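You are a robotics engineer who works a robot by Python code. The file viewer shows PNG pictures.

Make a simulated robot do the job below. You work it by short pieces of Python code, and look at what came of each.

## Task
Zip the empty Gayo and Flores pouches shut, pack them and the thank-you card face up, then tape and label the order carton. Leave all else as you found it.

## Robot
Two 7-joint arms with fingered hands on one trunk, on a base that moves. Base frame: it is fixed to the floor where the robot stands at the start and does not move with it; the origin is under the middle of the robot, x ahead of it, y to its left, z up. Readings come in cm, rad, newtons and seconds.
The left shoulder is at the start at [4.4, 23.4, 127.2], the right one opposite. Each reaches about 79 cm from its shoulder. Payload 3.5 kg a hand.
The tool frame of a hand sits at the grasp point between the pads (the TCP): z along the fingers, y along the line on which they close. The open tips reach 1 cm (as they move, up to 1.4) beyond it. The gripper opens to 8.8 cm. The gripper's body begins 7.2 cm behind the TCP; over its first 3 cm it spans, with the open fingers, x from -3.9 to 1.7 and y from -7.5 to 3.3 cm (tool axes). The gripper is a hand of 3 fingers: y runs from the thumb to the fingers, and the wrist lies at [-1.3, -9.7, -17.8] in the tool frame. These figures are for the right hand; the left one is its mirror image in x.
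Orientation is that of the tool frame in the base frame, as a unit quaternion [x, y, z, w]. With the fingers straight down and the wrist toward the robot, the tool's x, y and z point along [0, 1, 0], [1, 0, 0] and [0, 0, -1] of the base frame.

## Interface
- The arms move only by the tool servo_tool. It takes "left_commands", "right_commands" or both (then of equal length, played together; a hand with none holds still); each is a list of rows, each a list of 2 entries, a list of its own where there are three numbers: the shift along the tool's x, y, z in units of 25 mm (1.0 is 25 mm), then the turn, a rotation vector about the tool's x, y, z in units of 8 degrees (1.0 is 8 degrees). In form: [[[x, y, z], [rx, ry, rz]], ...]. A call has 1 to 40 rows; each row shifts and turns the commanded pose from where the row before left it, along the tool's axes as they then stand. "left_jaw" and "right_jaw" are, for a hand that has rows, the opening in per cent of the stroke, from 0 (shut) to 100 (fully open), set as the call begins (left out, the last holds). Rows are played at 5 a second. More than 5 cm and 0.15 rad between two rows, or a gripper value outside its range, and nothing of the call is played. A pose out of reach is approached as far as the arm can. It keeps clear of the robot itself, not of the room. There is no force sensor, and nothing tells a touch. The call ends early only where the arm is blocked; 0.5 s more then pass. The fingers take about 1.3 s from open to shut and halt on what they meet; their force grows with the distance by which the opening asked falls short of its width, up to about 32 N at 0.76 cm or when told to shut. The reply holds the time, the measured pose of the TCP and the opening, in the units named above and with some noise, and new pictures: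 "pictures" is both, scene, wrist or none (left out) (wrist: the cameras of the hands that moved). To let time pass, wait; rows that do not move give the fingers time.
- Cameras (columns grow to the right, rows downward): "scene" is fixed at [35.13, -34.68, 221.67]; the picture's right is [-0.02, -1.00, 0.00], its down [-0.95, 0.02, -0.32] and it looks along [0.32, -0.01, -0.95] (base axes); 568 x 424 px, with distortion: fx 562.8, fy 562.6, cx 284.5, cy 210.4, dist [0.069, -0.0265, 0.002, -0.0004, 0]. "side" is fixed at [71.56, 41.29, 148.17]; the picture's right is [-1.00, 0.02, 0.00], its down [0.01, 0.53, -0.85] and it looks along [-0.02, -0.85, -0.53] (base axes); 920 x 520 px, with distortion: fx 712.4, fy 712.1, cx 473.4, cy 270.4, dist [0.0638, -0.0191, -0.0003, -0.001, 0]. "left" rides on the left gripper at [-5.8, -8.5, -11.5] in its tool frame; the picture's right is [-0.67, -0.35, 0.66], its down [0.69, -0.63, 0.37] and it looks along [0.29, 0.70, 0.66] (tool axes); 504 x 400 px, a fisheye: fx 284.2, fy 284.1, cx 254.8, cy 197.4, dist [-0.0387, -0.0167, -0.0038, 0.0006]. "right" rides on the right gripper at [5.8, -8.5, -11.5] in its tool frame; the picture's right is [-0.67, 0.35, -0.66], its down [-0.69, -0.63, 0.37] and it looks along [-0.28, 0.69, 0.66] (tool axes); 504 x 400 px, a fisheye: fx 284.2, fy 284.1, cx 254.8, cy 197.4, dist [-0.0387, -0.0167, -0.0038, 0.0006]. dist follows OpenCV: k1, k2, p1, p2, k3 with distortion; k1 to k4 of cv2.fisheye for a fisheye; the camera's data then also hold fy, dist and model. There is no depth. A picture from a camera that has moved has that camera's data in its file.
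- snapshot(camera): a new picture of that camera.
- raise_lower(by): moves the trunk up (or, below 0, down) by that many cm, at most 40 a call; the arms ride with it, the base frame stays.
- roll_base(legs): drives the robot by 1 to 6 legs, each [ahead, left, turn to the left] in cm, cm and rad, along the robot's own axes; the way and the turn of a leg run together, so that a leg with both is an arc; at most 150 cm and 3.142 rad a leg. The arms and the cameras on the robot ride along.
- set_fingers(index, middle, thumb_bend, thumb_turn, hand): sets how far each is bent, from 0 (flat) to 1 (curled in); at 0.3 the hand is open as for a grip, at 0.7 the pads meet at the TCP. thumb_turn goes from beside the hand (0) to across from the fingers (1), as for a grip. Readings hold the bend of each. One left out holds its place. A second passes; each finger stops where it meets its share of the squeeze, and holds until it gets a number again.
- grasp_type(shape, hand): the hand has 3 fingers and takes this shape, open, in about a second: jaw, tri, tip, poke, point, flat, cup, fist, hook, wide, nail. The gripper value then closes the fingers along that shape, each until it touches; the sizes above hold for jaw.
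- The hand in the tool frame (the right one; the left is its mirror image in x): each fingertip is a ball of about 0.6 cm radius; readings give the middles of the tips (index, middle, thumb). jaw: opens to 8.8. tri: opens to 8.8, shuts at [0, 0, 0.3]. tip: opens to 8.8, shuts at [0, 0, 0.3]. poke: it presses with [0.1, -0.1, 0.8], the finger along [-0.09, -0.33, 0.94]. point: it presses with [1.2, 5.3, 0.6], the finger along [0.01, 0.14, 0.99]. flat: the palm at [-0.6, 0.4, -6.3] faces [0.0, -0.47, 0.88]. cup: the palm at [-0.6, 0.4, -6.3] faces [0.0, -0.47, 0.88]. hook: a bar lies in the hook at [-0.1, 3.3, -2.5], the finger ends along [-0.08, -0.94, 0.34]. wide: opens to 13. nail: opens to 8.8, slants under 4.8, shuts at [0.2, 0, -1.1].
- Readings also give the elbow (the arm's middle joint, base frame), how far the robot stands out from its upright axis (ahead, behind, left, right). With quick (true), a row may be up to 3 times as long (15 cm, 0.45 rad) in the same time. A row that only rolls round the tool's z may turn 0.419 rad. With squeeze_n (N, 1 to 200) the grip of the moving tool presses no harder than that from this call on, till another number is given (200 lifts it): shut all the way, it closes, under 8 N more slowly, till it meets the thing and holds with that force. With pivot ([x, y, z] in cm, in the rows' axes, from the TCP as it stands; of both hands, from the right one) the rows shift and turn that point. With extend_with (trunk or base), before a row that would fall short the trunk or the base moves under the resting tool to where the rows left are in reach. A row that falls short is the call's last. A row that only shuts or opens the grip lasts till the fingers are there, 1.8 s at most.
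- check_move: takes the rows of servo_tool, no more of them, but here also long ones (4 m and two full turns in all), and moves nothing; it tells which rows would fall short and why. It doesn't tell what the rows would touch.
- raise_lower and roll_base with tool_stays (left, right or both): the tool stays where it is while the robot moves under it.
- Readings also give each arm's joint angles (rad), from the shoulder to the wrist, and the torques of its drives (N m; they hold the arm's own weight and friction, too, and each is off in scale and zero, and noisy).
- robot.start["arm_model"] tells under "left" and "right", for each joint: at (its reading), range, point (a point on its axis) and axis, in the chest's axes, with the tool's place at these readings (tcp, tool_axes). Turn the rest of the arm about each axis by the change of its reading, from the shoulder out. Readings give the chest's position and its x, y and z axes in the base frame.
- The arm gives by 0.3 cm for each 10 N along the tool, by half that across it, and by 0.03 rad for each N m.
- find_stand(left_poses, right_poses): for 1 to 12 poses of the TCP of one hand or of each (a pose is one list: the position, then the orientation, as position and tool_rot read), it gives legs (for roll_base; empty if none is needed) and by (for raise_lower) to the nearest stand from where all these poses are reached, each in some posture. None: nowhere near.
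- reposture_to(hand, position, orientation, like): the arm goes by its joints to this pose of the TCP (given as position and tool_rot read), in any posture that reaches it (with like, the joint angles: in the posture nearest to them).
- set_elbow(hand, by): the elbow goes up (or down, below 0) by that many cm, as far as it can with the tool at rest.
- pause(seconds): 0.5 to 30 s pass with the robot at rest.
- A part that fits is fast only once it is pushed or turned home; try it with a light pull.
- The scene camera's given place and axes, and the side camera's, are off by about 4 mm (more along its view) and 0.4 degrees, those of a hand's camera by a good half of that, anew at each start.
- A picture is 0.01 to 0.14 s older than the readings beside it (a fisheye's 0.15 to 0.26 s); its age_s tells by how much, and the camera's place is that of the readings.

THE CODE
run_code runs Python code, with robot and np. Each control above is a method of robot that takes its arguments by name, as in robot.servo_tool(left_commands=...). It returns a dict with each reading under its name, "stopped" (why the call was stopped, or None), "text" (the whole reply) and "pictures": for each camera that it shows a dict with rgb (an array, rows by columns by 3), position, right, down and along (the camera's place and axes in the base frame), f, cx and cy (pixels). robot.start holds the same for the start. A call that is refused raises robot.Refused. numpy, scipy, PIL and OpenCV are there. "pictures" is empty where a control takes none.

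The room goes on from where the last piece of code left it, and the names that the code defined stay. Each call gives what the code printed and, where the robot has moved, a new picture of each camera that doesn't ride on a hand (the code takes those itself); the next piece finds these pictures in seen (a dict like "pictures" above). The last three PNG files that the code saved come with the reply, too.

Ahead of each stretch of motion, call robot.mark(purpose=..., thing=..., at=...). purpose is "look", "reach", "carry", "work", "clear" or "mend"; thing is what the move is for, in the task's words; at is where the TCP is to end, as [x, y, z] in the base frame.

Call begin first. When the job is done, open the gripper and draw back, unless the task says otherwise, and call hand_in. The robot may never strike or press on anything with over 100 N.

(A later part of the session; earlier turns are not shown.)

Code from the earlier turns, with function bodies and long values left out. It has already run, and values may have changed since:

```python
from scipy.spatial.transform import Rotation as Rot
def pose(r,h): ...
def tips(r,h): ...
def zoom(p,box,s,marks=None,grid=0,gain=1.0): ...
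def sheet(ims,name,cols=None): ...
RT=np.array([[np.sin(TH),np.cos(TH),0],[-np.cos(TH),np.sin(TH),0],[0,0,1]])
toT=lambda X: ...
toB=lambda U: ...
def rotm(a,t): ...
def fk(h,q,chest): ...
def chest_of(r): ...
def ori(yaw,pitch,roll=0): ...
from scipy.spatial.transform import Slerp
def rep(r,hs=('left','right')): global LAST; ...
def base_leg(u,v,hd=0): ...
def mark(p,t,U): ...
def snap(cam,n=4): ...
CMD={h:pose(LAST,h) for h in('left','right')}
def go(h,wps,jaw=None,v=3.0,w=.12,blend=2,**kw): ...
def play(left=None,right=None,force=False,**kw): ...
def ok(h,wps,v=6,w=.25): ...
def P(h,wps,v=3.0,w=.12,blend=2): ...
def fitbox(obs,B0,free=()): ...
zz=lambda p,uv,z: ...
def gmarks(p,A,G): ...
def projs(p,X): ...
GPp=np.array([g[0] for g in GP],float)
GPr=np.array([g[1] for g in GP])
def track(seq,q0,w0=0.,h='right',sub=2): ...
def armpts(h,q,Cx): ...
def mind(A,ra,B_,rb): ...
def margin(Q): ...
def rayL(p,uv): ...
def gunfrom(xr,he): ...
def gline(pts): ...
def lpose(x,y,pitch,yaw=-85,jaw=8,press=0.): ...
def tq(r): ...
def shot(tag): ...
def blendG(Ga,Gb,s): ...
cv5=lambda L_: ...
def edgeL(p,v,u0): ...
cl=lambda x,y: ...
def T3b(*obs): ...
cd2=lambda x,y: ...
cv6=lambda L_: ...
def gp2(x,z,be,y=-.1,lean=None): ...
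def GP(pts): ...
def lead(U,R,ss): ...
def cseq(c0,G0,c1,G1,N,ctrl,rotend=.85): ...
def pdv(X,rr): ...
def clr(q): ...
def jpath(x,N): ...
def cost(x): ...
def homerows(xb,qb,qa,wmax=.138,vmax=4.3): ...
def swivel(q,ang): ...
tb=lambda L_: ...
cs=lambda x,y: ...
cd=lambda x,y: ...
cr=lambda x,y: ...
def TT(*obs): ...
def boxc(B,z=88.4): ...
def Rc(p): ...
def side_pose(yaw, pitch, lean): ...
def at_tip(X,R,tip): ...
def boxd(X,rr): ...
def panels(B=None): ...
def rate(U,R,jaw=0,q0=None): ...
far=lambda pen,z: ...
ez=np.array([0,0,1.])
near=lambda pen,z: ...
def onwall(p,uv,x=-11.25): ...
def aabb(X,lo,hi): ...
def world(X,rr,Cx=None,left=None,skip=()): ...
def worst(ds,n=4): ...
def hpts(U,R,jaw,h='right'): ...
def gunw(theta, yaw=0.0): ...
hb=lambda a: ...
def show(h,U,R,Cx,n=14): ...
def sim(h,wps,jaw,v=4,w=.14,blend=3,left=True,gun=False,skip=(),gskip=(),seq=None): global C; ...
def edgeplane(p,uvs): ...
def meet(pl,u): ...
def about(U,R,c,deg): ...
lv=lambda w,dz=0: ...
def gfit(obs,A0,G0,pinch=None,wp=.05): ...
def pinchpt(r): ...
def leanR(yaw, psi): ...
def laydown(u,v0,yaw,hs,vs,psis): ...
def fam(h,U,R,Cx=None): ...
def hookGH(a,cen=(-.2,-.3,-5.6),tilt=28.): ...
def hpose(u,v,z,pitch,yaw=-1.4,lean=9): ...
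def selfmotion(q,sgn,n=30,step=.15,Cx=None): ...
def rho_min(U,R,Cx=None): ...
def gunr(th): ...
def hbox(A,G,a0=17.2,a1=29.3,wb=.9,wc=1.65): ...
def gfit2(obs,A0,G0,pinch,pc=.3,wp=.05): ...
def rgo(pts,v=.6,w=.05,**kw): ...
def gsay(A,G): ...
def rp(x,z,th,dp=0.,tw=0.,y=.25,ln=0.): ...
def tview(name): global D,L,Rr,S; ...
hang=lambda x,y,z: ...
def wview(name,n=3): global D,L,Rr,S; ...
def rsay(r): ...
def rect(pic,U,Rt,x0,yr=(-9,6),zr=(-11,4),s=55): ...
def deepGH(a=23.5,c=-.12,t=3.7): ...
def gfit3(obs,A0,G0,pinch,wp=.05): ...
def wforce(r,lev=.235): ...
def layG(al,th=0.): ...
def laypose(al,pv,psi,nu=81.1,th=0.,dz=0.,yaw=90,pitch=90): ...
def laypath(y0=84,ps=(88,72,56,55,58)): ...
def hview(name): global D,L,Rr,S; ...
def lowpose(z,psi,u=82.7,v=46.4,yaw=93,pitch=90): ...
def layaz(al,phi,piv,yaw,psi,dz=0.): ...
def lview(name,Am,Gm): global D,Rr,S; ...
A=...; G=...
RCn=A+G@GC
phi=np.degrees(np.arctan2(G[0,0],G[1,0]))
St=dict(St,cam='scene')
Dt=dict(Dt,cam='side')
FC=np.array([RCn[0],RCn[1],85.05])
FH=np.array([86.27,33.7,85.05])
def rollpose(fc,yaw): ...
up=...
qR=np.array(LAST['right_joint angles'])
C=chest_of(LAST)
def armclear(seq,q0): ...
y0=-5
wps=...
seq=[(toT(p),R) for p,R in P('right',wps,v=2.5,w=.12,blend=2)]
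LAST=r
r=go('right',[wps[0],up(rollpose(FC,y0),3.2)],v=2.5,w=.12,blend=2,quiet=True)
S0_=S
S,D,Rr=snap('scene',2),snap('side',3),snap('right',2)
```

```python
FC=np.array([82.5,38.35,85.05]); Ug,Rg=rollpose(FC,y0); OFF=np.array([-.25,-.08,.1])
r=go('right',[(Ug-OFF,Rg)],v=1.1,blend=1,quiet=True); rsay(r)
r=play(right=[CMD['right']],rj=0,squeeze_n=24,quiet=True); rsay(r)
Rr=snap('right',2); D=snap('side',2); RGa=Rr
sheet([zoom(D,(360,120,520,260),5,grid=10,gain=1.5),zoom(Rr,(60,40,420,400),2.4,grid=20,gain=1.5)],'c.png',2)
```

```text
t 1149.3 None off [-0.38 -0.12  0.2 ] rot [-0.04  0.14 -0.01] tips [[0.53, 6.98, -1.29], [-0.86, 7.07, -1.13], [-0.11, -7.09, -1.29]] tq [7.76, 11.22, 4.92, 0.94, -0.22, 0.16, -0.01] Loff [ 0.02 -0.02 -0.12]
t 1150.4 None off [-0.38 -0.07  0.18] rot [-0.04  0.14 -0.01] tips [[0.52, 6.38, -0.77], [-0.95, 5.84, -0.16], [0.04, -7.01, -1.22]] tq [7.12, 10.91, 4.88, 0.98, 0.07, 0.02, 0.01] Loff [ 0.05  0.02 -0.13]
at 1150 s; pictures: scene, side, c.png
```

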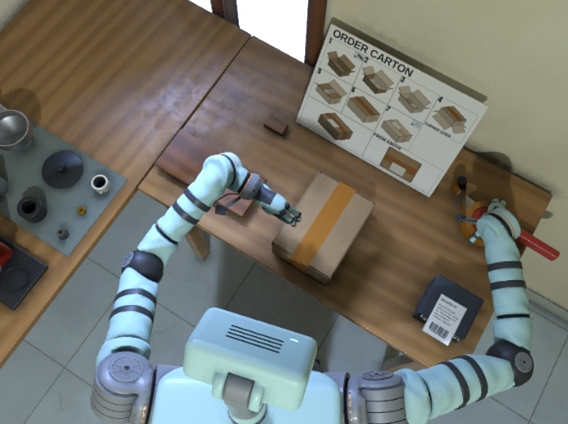

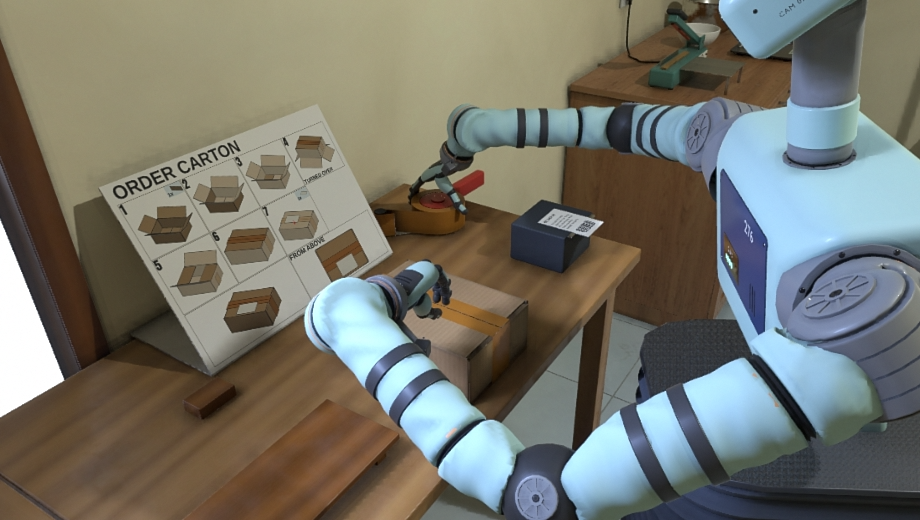

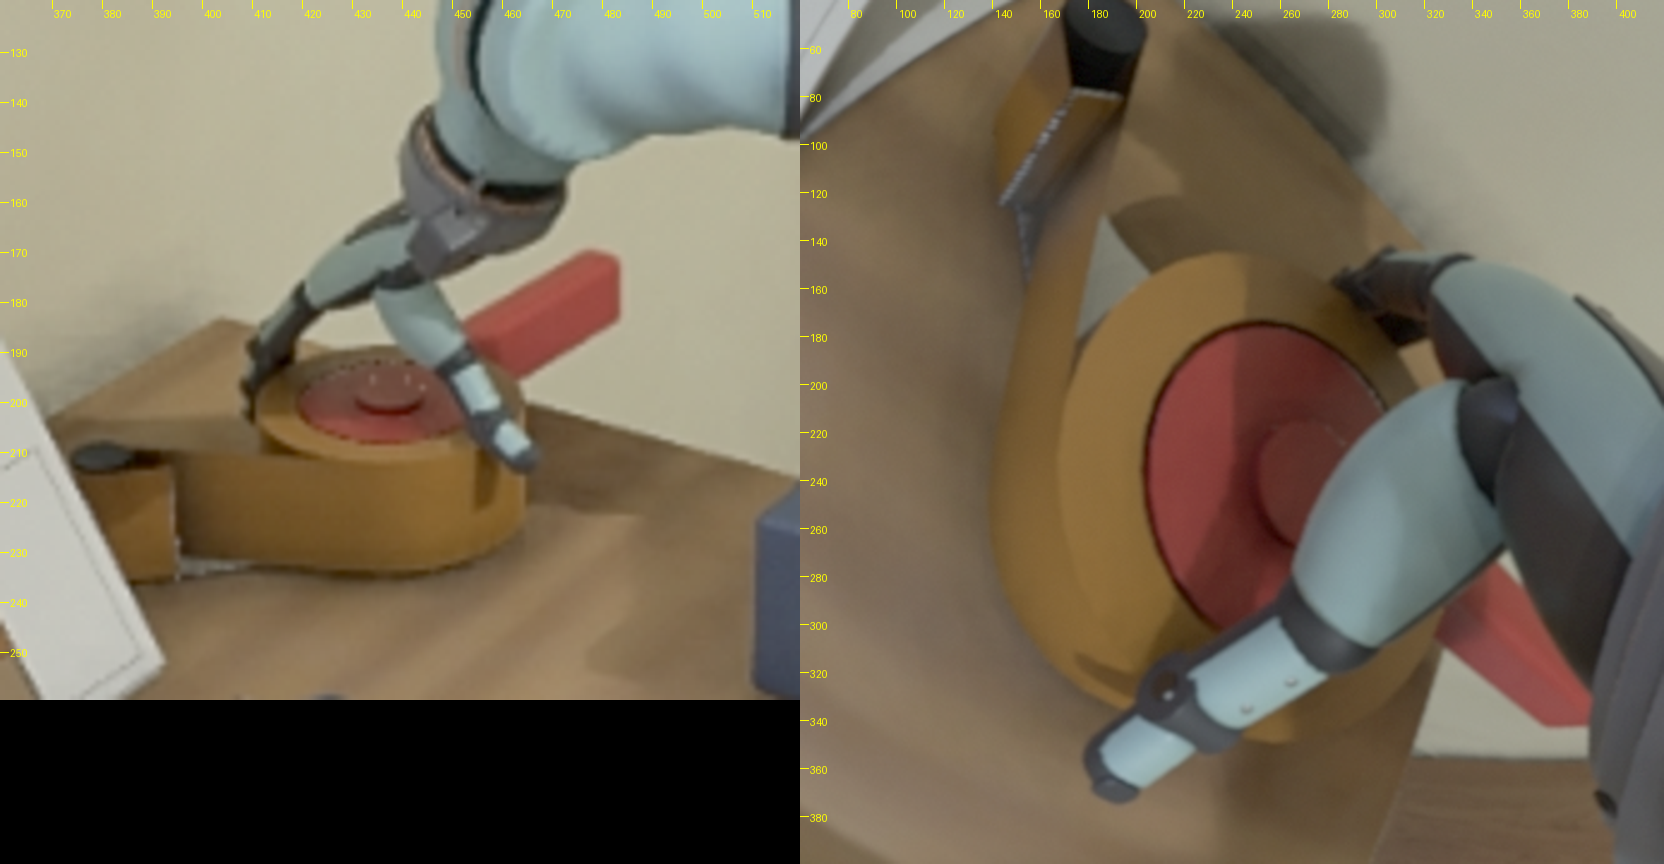

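```python
U0,R0=toT(CMD['right'][0]),CMD['right'][1]; yh=(RT.T@R0)[:,1]*[1,1,0]
r=play(right=[(toB(U0+[0,0,.42*s]-.15*s*yh),R0) for s in (.5,1,1,1)],quiet=True); rsay(r)
Rr=snap('right',2); D=snap('side',2); RGa=Rr
sheet([zoom(D,(360,120,520,260),5,grid=10,gain=1.5),zoom(Rr,(60,40,420,400),2.4,grid=20,gain=1.5)],'a.png',2)
```

```text
t 1151.7 None off [-0.39 -0.1  -0.01] rot [-0.04  0.14  0.04] tips [[0.5, 5.88, -0.57], [-0.9, 5.7, 0.0], [0.11, -6.04, -0.39]] tq [7.88, 12.02, 5.49, 1.41, -0.14, 0.03, 0.05] Loff [ 0.05  0.03 -0.13]
at 1152 s; pictures: scene, side, a.png
```

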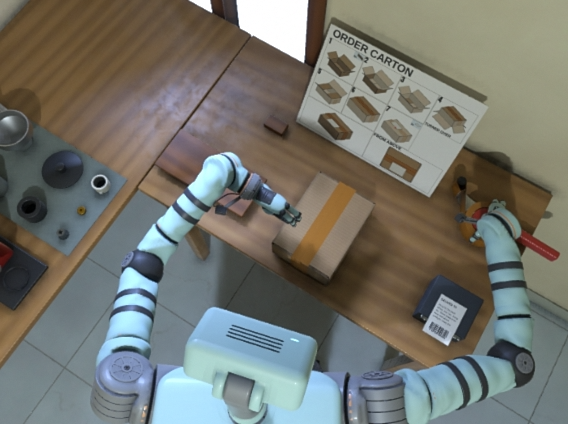

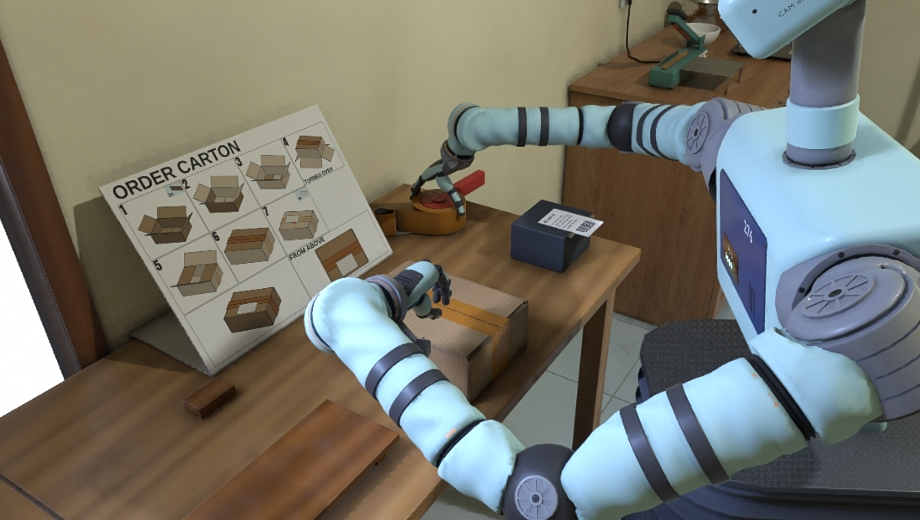

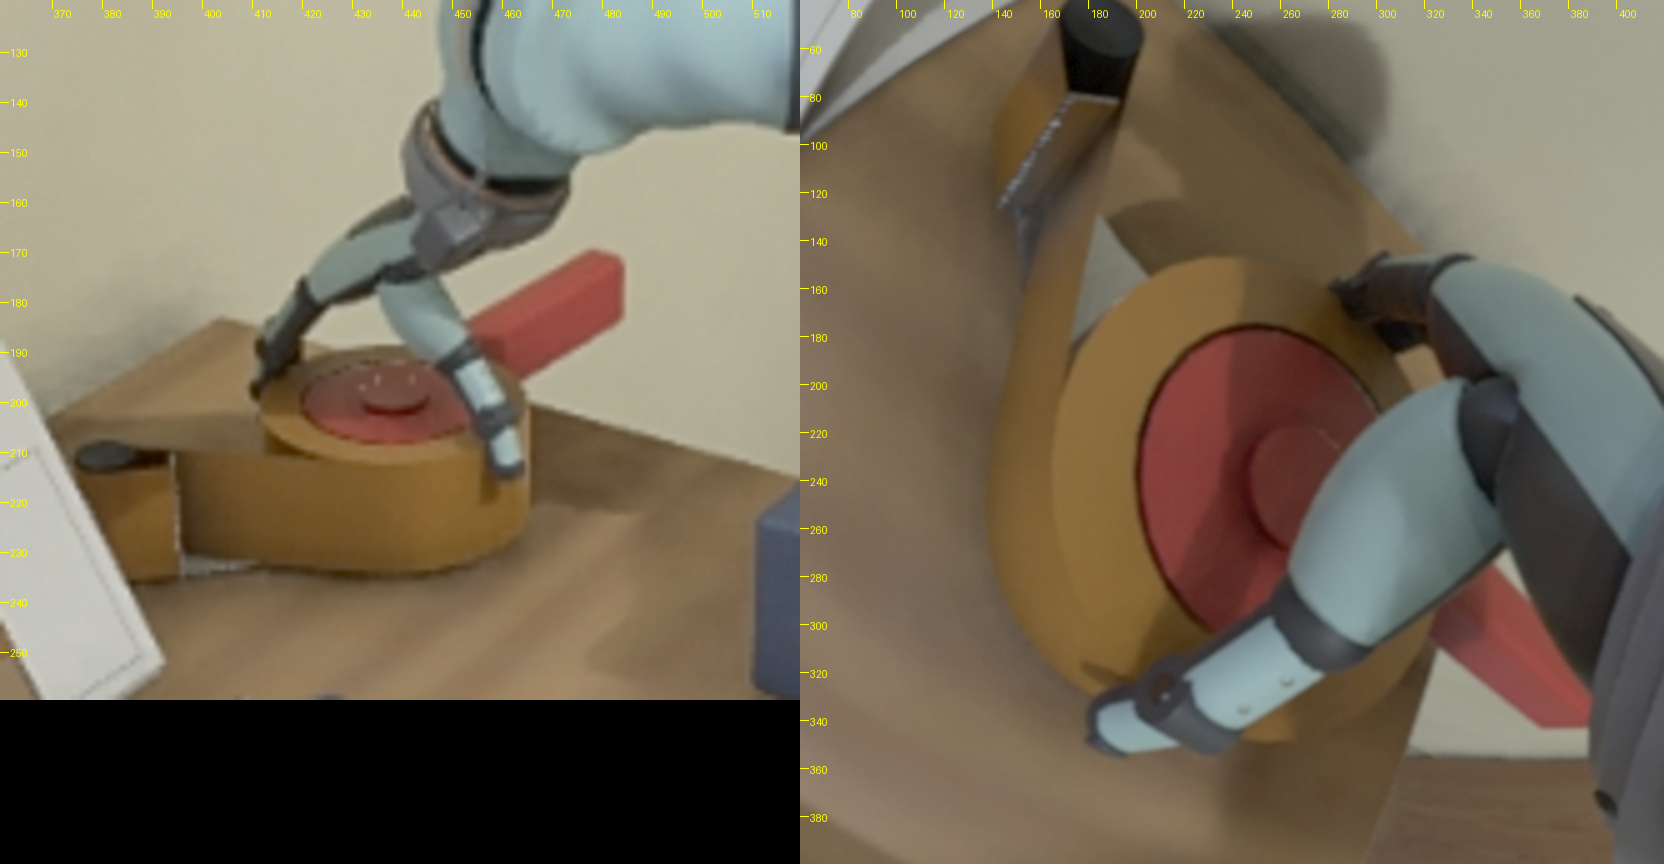

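```python
p,R=pose(LAST,'right'); Uc,Rc0=toT(CMD['right'][0]),CMD['right'][1]; C0=np.array([82.55,38.1,85.05]); dU=Uc-C0
def turned(s,ang,h): Rz=rotm([0,0,1],np.radians(ang)); return C0+s*np.array([3.65,-4.35,0])+Rz@dU+[0,0,h],RT@Rz@RT.T@Rc0
wps=[turned(.45,12,.15),turned(.9,40,.2),turned(1,70,.2),turned(1,99,0)]
o_=ok('right',wps); print(o_)
seq=[(toT(p),R) for p,R in P('right',wps,v=1.2,w=.11,blend=2)]; print(len(seq),armclear(seq,np.array(LAST['right_joint angles'])))
if o_[0]:
    mark('carry','tape gun',wps[-1][0])
    r=go('right',wps,v=1.2,w=.11,blend=2,quiet=True); rsay(r); print(toT(r['right_elbow']).round(1))
    S,D,Rr=snap('scene',3),snap('side',3),snap('right',2)
    sheet([zoom(S,(410,150,568,330),5,grid=10,gain=1.3),zoom(St,(410,150,568,330),5,grid=10,gain=1.3),zoom(D,(360,120,600,290),3.5,grid=10,gain=1.5),zoom(Rr,(0,0,504,400),1.7,grid=20,gain=1.5)],'b.png',2)
```

```text
(True, [1, 3, 6, 9], 'every row is in reach')
18 (np.float64(0.0), array([1.37, 1.23, 2.35, 0.86, 0.67, 0.82, 1.85]), [('disp', (8.2, 2, 16)), ('label', (8.6, 2, 17))], array([ 0.61,  1.12,  0.05,  0.89,  2.19, -2.04, -0.84]))
t 1155.9 None off [-0.23 -0.01  0.22] rot [ 0.02 -0.03  0.37] tips [[0.56, 5.6, -0.4], [-0.93, 5.55, 0.05], [-0.04, -6.05, -0.46]] tq [9.41, 13.66, 4.66, 2.67, 0.57, 0.38, 0.06] Loff [ 0.04 -0.07 -0.09]
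[ 94.2   7.  102.5]
at 1156 s; pictures: scene, side, b.png
```

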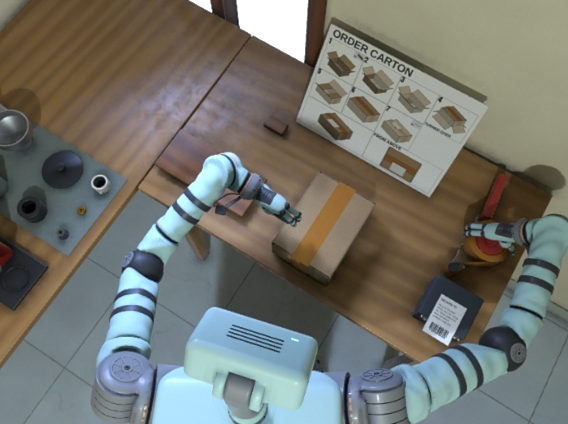

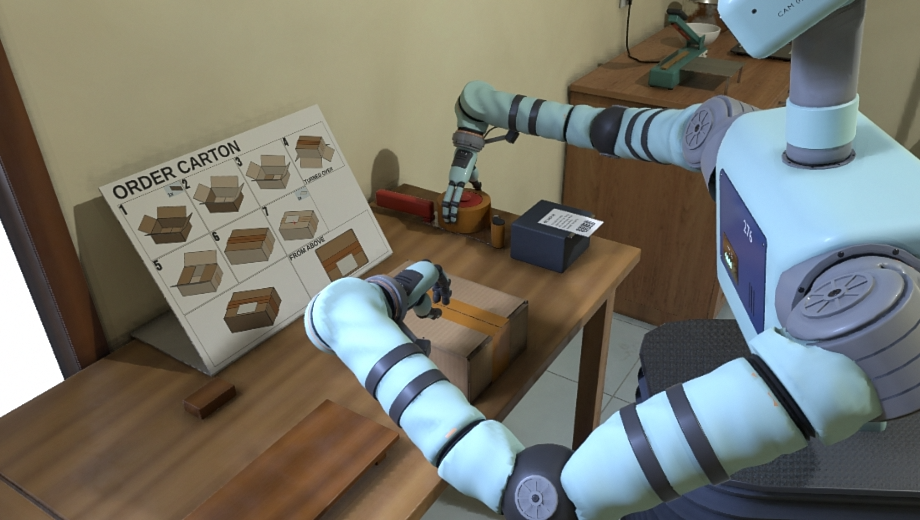

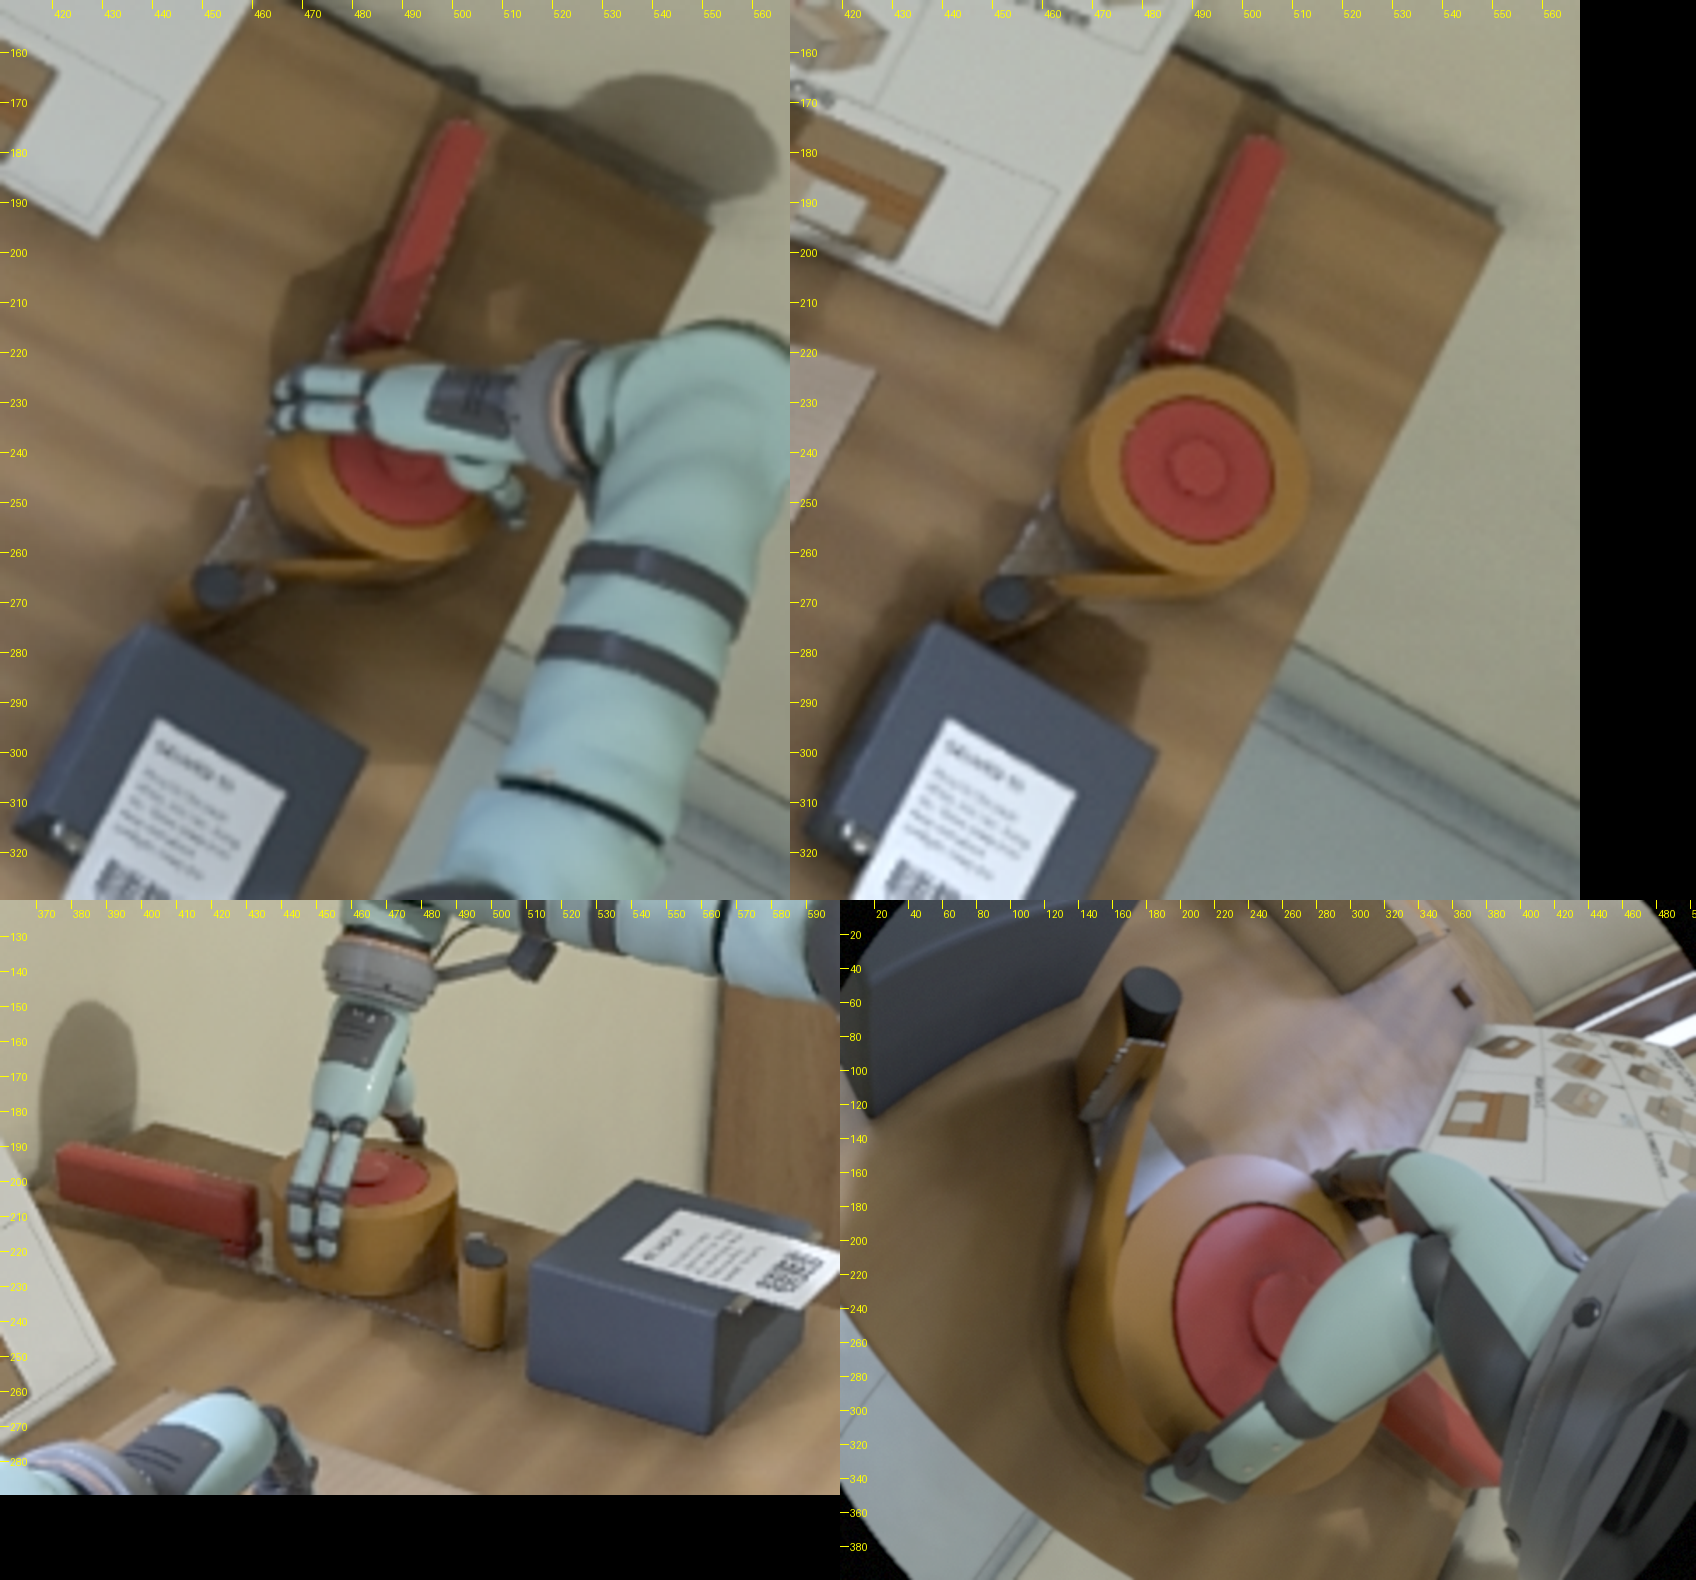

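```python
GHome=layG(90); GUNX=np.array([81.0,23.3,82.7])+GPp@GHome.T
SG={'BR':np.array([67.82,38.75,80.05]),'ang':-1.1}
def sgframe(ang):
    w=np.array([np.cos(np.radians(ang)),np.sin(np.radians(ang)),0]); bk=np.array([-w[1],w[0],0]); e=bk*.489+ez*.872; return w,e,np.cross(e,w)   # width, slope, back normal
def sgpose(BR,ang,s=9.5,inn=1.7,gam=38,out=0.):
    w,e,nb=sgframe(ang); g=np.radians(gam); z=-w*np.cos(g)-e*np.sin(g); Rt=np.c_[np.cross(nb,z),nb,z]
    X=np.array([BR[0],BR[1],80.05])+s*e-inn*w+.15*nb+out*w; return X-Rt@np.array([-.1,0,.3]),RT@Rt
def panels(B=None):
    w,e,nb=sgframe(SG['ang']); return {'sign':(SG['BR']-41.9*w,41.9*w,30.1*e)}
print(sgframe(-1.1))
U0,R0=toT(CMD['right'][0]),CMD['right'][1]
wpre=sgpose(SG['BR'],-1.1,out=4.2); wg=sgpose(SG['BR'],-1.1); wend=sgpose((75,36.5),5)
Rm=Slerp([0,1],Rot.from_matrix([R0,wpre[1]]))(.5).as_matrix()
wps=[(U0+[0,0,4.5],R0,1.8),(np.array([79,39,92.]),Rm),wpre,wg+(1.2,),wend]
for w_ in wps: print(w_[0].round(1))
seq=sim('right',wps,45,v=2.8,w=.13,blend=2); print(ok('right',wps))
print([round(mind(*hpts(U,R,45),GUNX,GPr)[0],1) for U,R in seq])
print(armclear(seq,np.array(LAST['right_joint angles'])))
```

```text
(array([ 1.  , -0.02,  0.  ]), array([0.01, 0.49, 0.87]), array([ 0.02,  0.87, -0.49]))
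[86.  33.9 88. ]
[79. 39. 92.]
[70.6 43.6 88.5]
[66.4 43.7 88.5]
[73.1 41.3 88.5]
rows 27 err 0.00 margin [1.74 1.26 2.33 0.43 0.53 0.77 1.92] end q [ 0.85  0.92  0.24  0.73  1.81 -1.76  0.98] max dq 0.13
 hand [('sign', (1.5, 0, 23)), ('table', (2.9, 0, 0)), ('wall', (7.3, 5, 20)), ('disp', (12.1, 17, 0))]
 arm [('label', (6.4, 0, 23)), ('disp', (6.6, 0, 23)), ('wall', (11.8, 8, 12))]
(True, [1, 6, 11, 12, 14], 'every row is in reach')
[-1.0, -0.3, 0.8, 1.7, 2.2, 2.7, 3.5, 4.4, 4.7, 5.1, 5.7, 6.1, 6.4, 6.7, 7.2, 7.0, 6.8, 6.7, 6.1, 6.1, 6.6, 7.5, 8.1, 7.5, 6.0, 5.2, 4.9]
(np.float64(0.0), array([1.74, 1.26, 2.33, 0.43, 0.53, 0.77, 1.92]), [('label', (6.4, 2, 23)), ('disp', (6.6, 2, 23))], array([ 0.85,  0.92,  0.24,  0.73,  1.81, -1.76,  0.98]))
at 1156 s; pictures: scene, side
```

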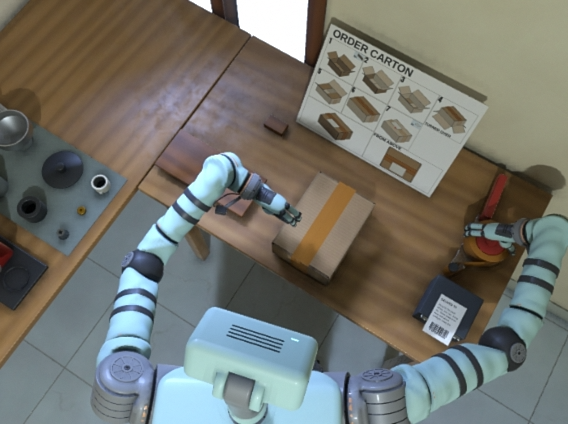

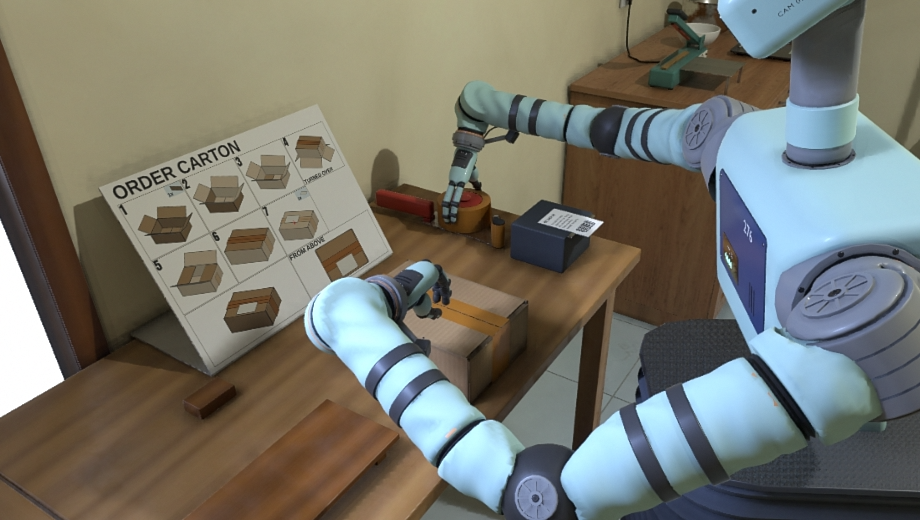

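```python
mark('clear','tape gun',wps[0][0])
r=play(right=[CMD['right']]*2+P('right',[(U0+[0,0,4.5],R0)],v=1.6,blend=1),rj=100,quiet=True)
mark('mend','sign (order carton instructions)',wg[0])
r=go('right',[wps[1],wpre],jaw=32,v=2.8,w=.13,blend=2,quiet=True); rsay(r); print(toT(r['right_elbow']).round(1))
S,D,Rr=snap('scene',2),snap('side',3),snap('right',2)
w,e,nb=sgframe(-1.1); EDGE=[SG['BR']+s*e for s in np.arange(0,30,2.)]
sheet([zoom(S,(400,130,568,310),5,grid=10,gain=1.3),zoom(D,(330,110,560,290),3.8,grid=10,gain=1.4,marks=projs(D,EDGE)),zoom(Rr,(0,0,504,400),2,grid=20,gain=1.4,marks=projs(Rr,EDGE+[toT(t) for t in tips(r,'right')]))],'c.png',2)
```

```text
t 1162.5 None off [-0.28 -0.23 -0.07] rot [-0.16  0.24 -0.03] tips [[0.53, 2.79, 0.47], [-0.9, 2.68, 0.34], [0.02, -2.64, 0.31]] tq [11.03, 11.11, 4.15, 1.93, 0.42, 0.22, -0.05] Loff [ 0.05 -0.09 -0.08]
[ 88.4  10.5 104.2]
at 1162 s; pictures: scene, side, c.png
```

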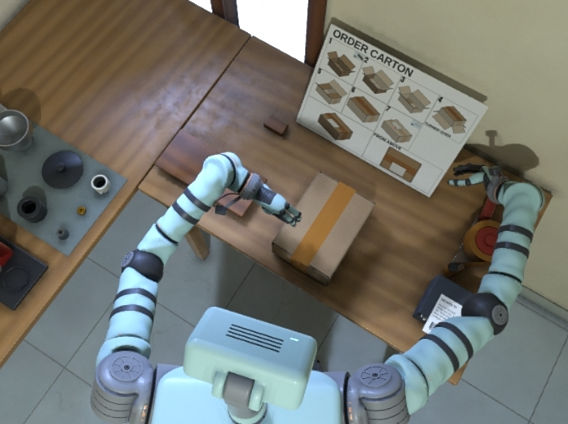

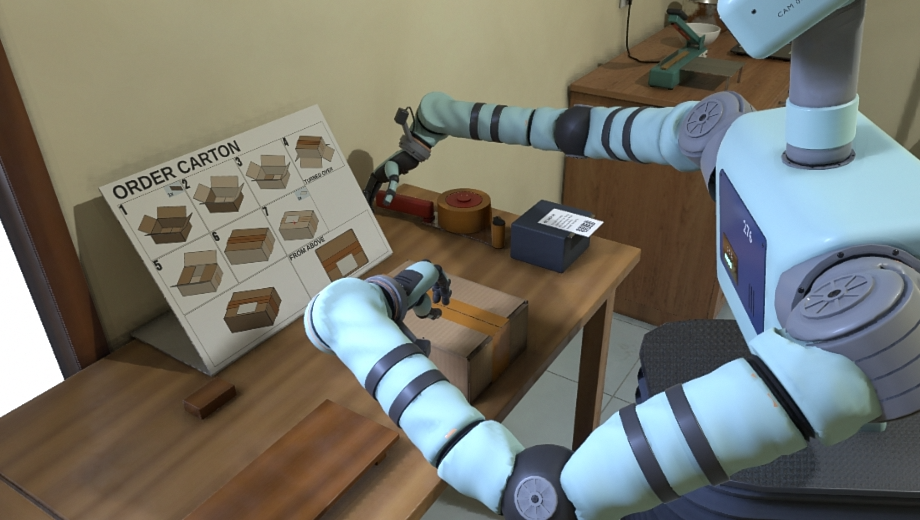

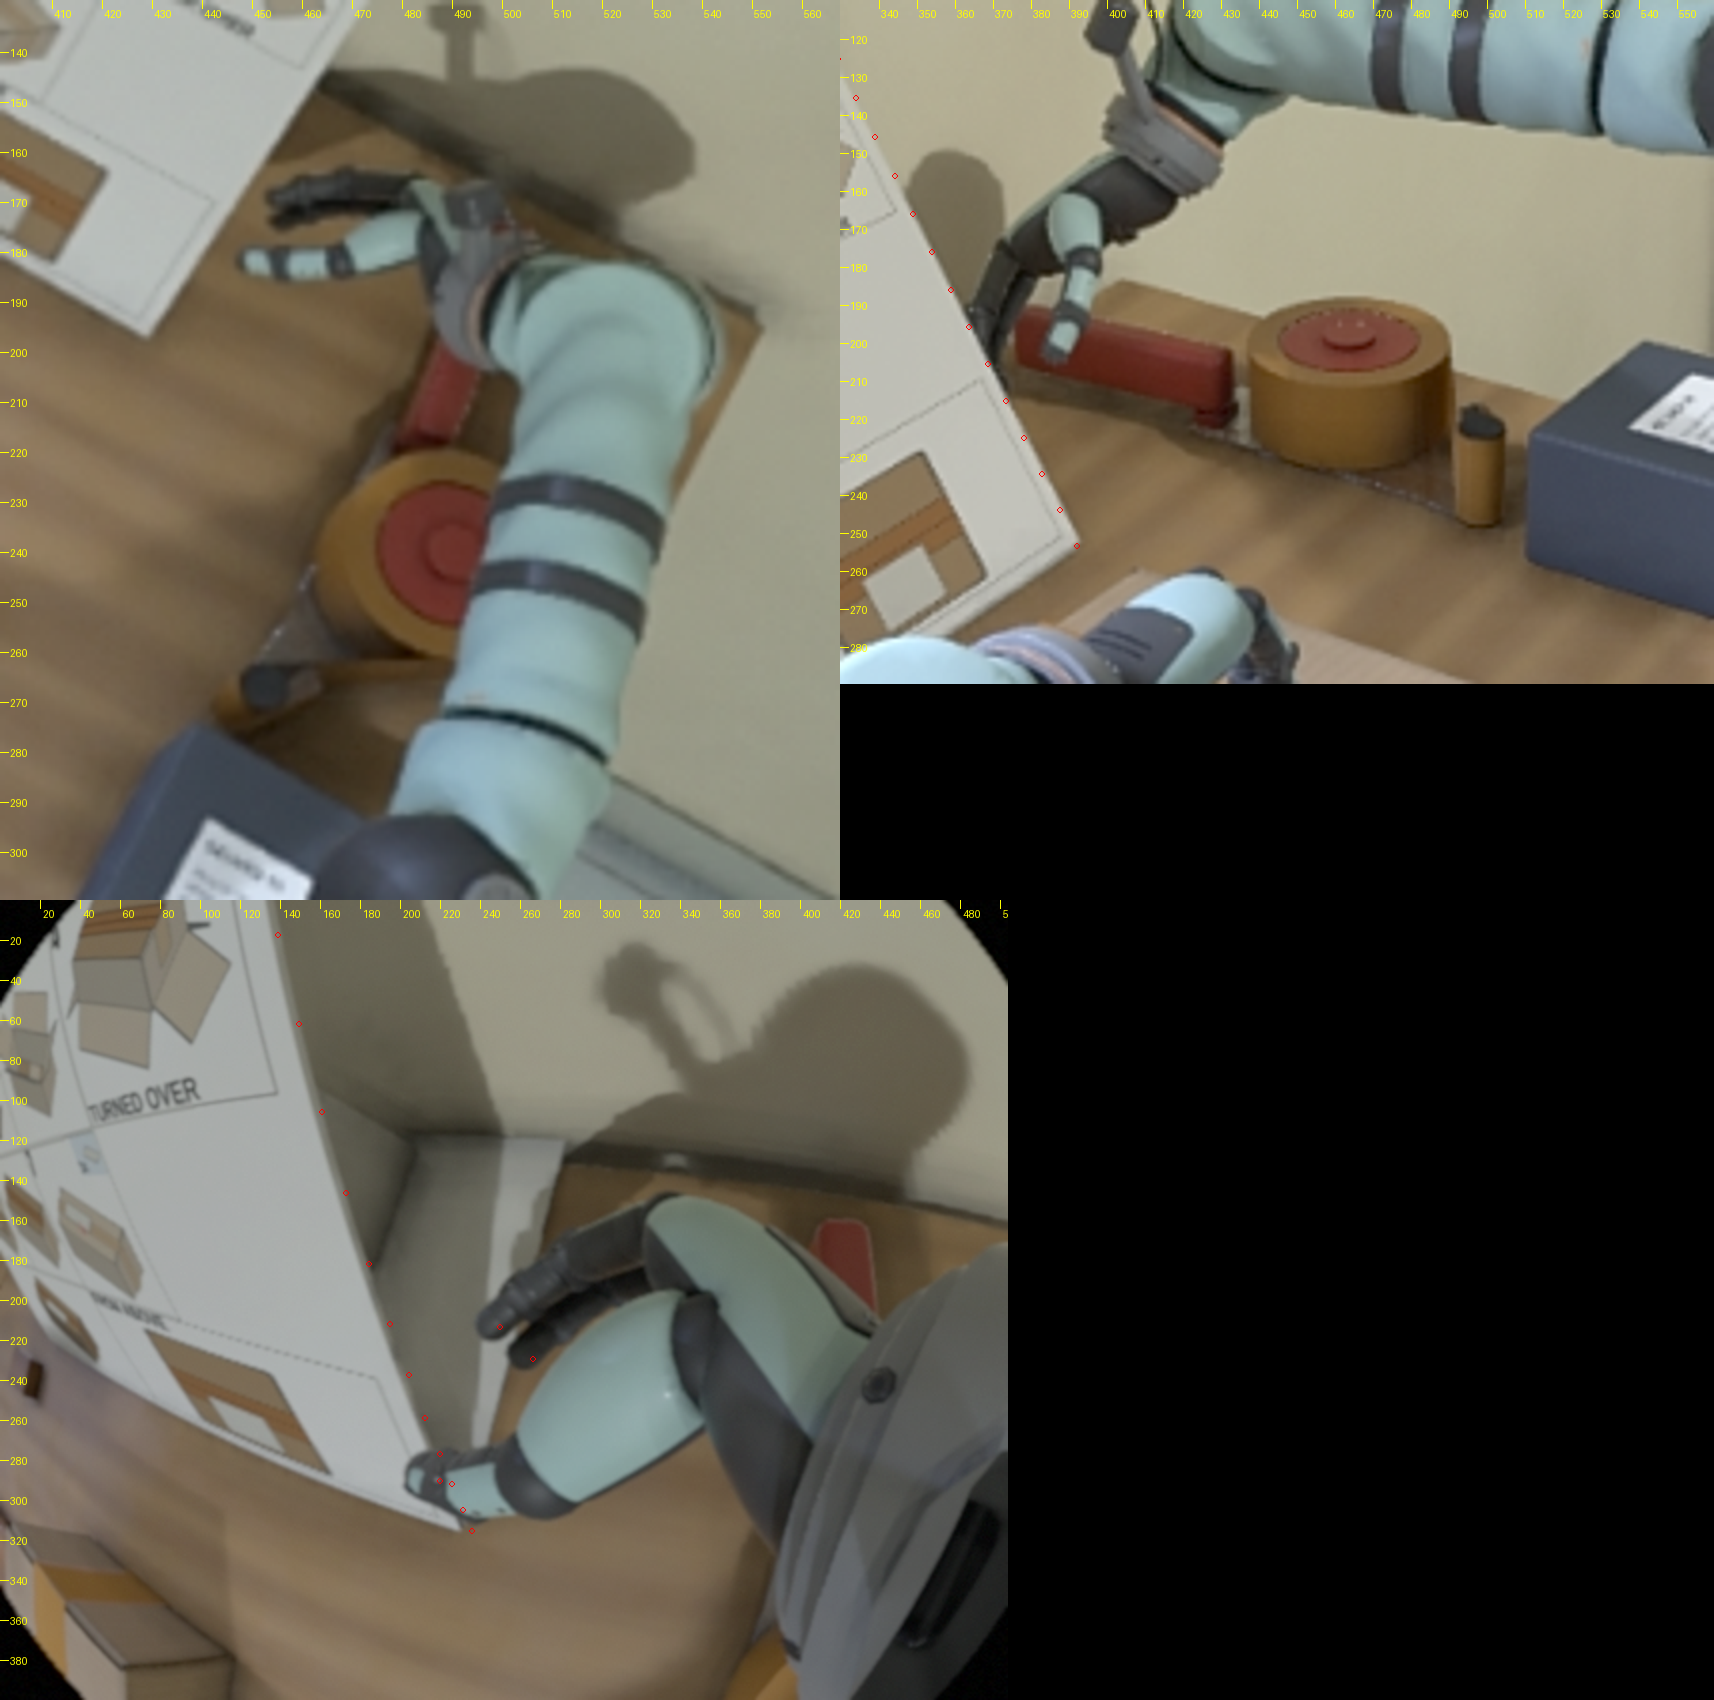

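```python
import time,inspect
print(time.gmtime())
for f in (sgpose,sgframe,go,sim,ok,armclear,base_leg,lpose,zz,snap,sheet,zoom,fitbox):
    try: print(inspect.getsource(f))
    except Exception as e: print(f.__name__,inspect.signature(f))
print(SG); print(pose('right'),pose('left'))
```

```text
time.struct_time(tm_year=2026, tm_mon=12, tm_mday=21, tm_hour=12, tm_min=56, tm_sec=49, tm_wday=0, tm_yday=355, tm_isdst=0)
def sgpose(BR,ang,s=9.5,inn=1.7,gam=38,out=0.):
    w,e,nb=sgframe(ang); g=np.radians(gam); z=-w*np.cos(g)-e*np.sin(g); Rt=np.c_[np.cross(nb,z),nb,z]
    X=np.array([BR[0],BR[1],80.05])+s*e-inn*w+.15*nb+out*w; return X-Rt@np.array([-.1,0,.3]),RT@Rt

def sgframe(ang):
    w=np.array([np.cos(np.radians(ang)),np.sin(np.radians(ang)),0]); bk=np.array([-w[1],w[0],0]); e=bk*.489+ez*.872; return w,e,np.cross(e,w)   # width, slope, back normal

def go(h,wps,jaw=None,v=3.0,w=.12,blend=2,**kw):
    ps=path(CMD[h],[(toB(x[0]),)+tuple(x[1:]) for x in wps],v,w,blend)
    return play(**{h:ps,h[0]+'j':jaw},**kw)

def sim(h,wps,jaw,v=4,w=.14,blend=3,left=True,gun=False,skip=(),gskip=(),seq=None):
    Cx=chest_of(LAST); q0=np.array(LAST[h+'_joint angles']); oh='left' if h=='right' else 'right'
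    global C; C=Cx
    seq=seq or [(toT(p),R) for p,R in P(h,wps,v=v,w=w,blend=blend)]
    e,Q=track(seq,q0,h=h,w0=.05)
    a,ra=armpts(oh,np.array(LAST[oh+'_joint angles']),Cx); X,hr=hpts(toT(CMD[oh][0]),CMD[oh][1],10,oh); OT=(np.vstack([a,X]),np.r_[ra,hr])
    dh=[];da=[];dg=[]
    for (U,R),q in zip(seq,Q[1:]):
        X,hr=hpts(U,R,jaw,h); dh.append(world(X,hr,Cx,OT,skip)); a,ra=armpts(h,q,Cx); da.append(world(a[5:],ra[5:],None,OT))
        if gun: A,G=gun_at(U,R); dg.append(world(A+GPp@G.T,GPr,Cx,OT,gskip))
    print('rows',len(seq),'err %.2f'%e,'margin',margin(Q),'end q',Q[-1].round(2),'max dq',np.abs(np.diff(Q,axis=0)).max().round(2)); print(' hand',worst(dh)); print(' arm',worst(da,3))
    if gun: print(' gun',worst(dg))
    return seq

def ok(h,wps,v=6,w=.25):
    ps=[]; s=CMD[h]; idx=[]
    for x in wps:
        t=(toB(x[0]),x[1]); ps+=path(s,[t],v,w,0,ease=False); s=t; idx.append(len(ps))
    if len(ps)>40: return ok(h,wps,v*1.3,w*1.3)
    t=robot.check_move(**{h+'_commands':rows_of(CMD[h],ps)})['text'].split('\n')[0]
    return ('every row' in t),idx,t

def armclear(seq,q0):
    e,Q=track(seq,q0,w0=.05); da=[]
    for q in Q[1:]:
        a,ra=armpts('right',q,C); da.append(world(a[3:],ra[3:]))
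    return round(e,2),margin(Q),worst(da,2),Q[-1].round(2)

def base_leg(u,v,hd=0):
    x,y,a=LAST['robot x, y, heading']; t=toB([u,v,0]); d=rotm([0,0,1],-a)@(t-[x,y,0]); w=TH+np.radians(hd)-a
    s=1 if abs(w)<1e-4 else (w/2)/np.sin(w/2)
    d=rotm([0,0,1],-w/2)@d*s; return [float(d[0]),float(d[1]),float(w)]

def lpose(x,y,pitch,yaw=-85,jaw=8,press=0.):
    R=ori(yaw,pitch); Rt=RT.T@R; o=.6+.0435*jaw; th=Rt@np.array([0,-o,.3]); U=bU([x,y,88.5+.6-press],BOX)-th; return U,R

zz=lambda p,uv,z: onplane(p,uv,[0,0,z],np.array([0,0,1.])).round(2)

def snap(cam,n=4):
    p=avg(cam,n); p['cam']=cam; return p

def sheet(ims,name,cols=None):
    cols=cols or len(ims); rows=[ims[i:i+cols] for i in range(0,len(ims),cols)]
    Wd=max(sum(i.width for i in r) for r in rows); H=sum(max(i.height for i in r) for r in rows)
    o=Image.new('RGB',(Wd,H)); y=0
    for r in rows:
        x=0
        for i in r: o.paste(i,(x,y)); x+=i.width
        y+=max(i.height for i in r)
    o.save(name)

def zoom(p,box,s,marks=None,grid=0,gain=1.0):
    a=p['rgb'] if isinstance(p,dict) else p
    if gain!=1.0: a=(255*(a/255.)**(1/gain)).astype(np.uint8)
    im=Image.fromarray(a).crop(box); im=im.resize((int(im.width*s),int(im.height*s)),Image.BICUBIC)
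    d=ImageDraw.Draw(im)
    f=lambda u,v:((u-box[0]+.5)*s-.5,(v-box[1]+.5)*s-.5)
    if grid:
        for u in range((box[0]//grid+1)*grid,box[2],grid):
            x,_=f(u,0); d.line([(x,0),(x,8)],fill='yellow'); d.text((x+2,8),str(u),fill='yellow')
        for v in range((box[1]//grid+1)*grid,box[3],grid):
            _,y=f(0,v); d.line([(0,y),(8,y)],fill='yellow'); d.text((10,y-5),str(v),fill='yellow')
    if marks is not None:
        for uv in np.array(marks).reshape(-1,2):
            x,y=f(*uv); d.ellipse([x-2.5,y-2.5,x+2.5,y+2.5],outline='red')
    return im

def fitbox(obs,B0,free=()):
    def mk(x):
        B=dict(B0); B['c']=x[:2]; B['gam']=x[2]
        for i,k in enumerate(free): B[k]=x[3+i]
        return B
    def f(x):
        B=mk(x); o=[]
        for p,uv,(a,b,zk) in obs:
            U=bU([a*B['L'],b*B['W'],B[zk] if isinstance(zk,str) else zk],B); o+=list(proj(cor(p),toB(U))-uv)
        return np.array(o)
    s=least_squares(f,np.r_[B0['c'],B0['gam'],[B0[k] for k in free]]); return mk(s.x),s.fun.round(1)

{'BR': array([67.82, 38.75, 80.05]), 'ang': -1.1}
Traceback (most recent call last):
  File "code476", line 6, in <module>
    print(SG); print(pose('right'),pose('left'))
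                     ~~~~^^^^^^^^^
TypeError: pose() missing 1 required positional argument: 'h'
at 1162 s; pictures: none, as the robot has not moved
```

```python
S=snap('scene'); D=snap('side'); Rr=snap('right')
sheet([zoom(S,(0,0,568,424),1.6),zoom(Rr,(0,0,504,400),1.6),zoom(D,(0,0,920,520),1.4),zoom(St,(200,60,500,300),1.6)],'a1.png',2)
```

```text
at 1162 s; pictures: a1.png
```

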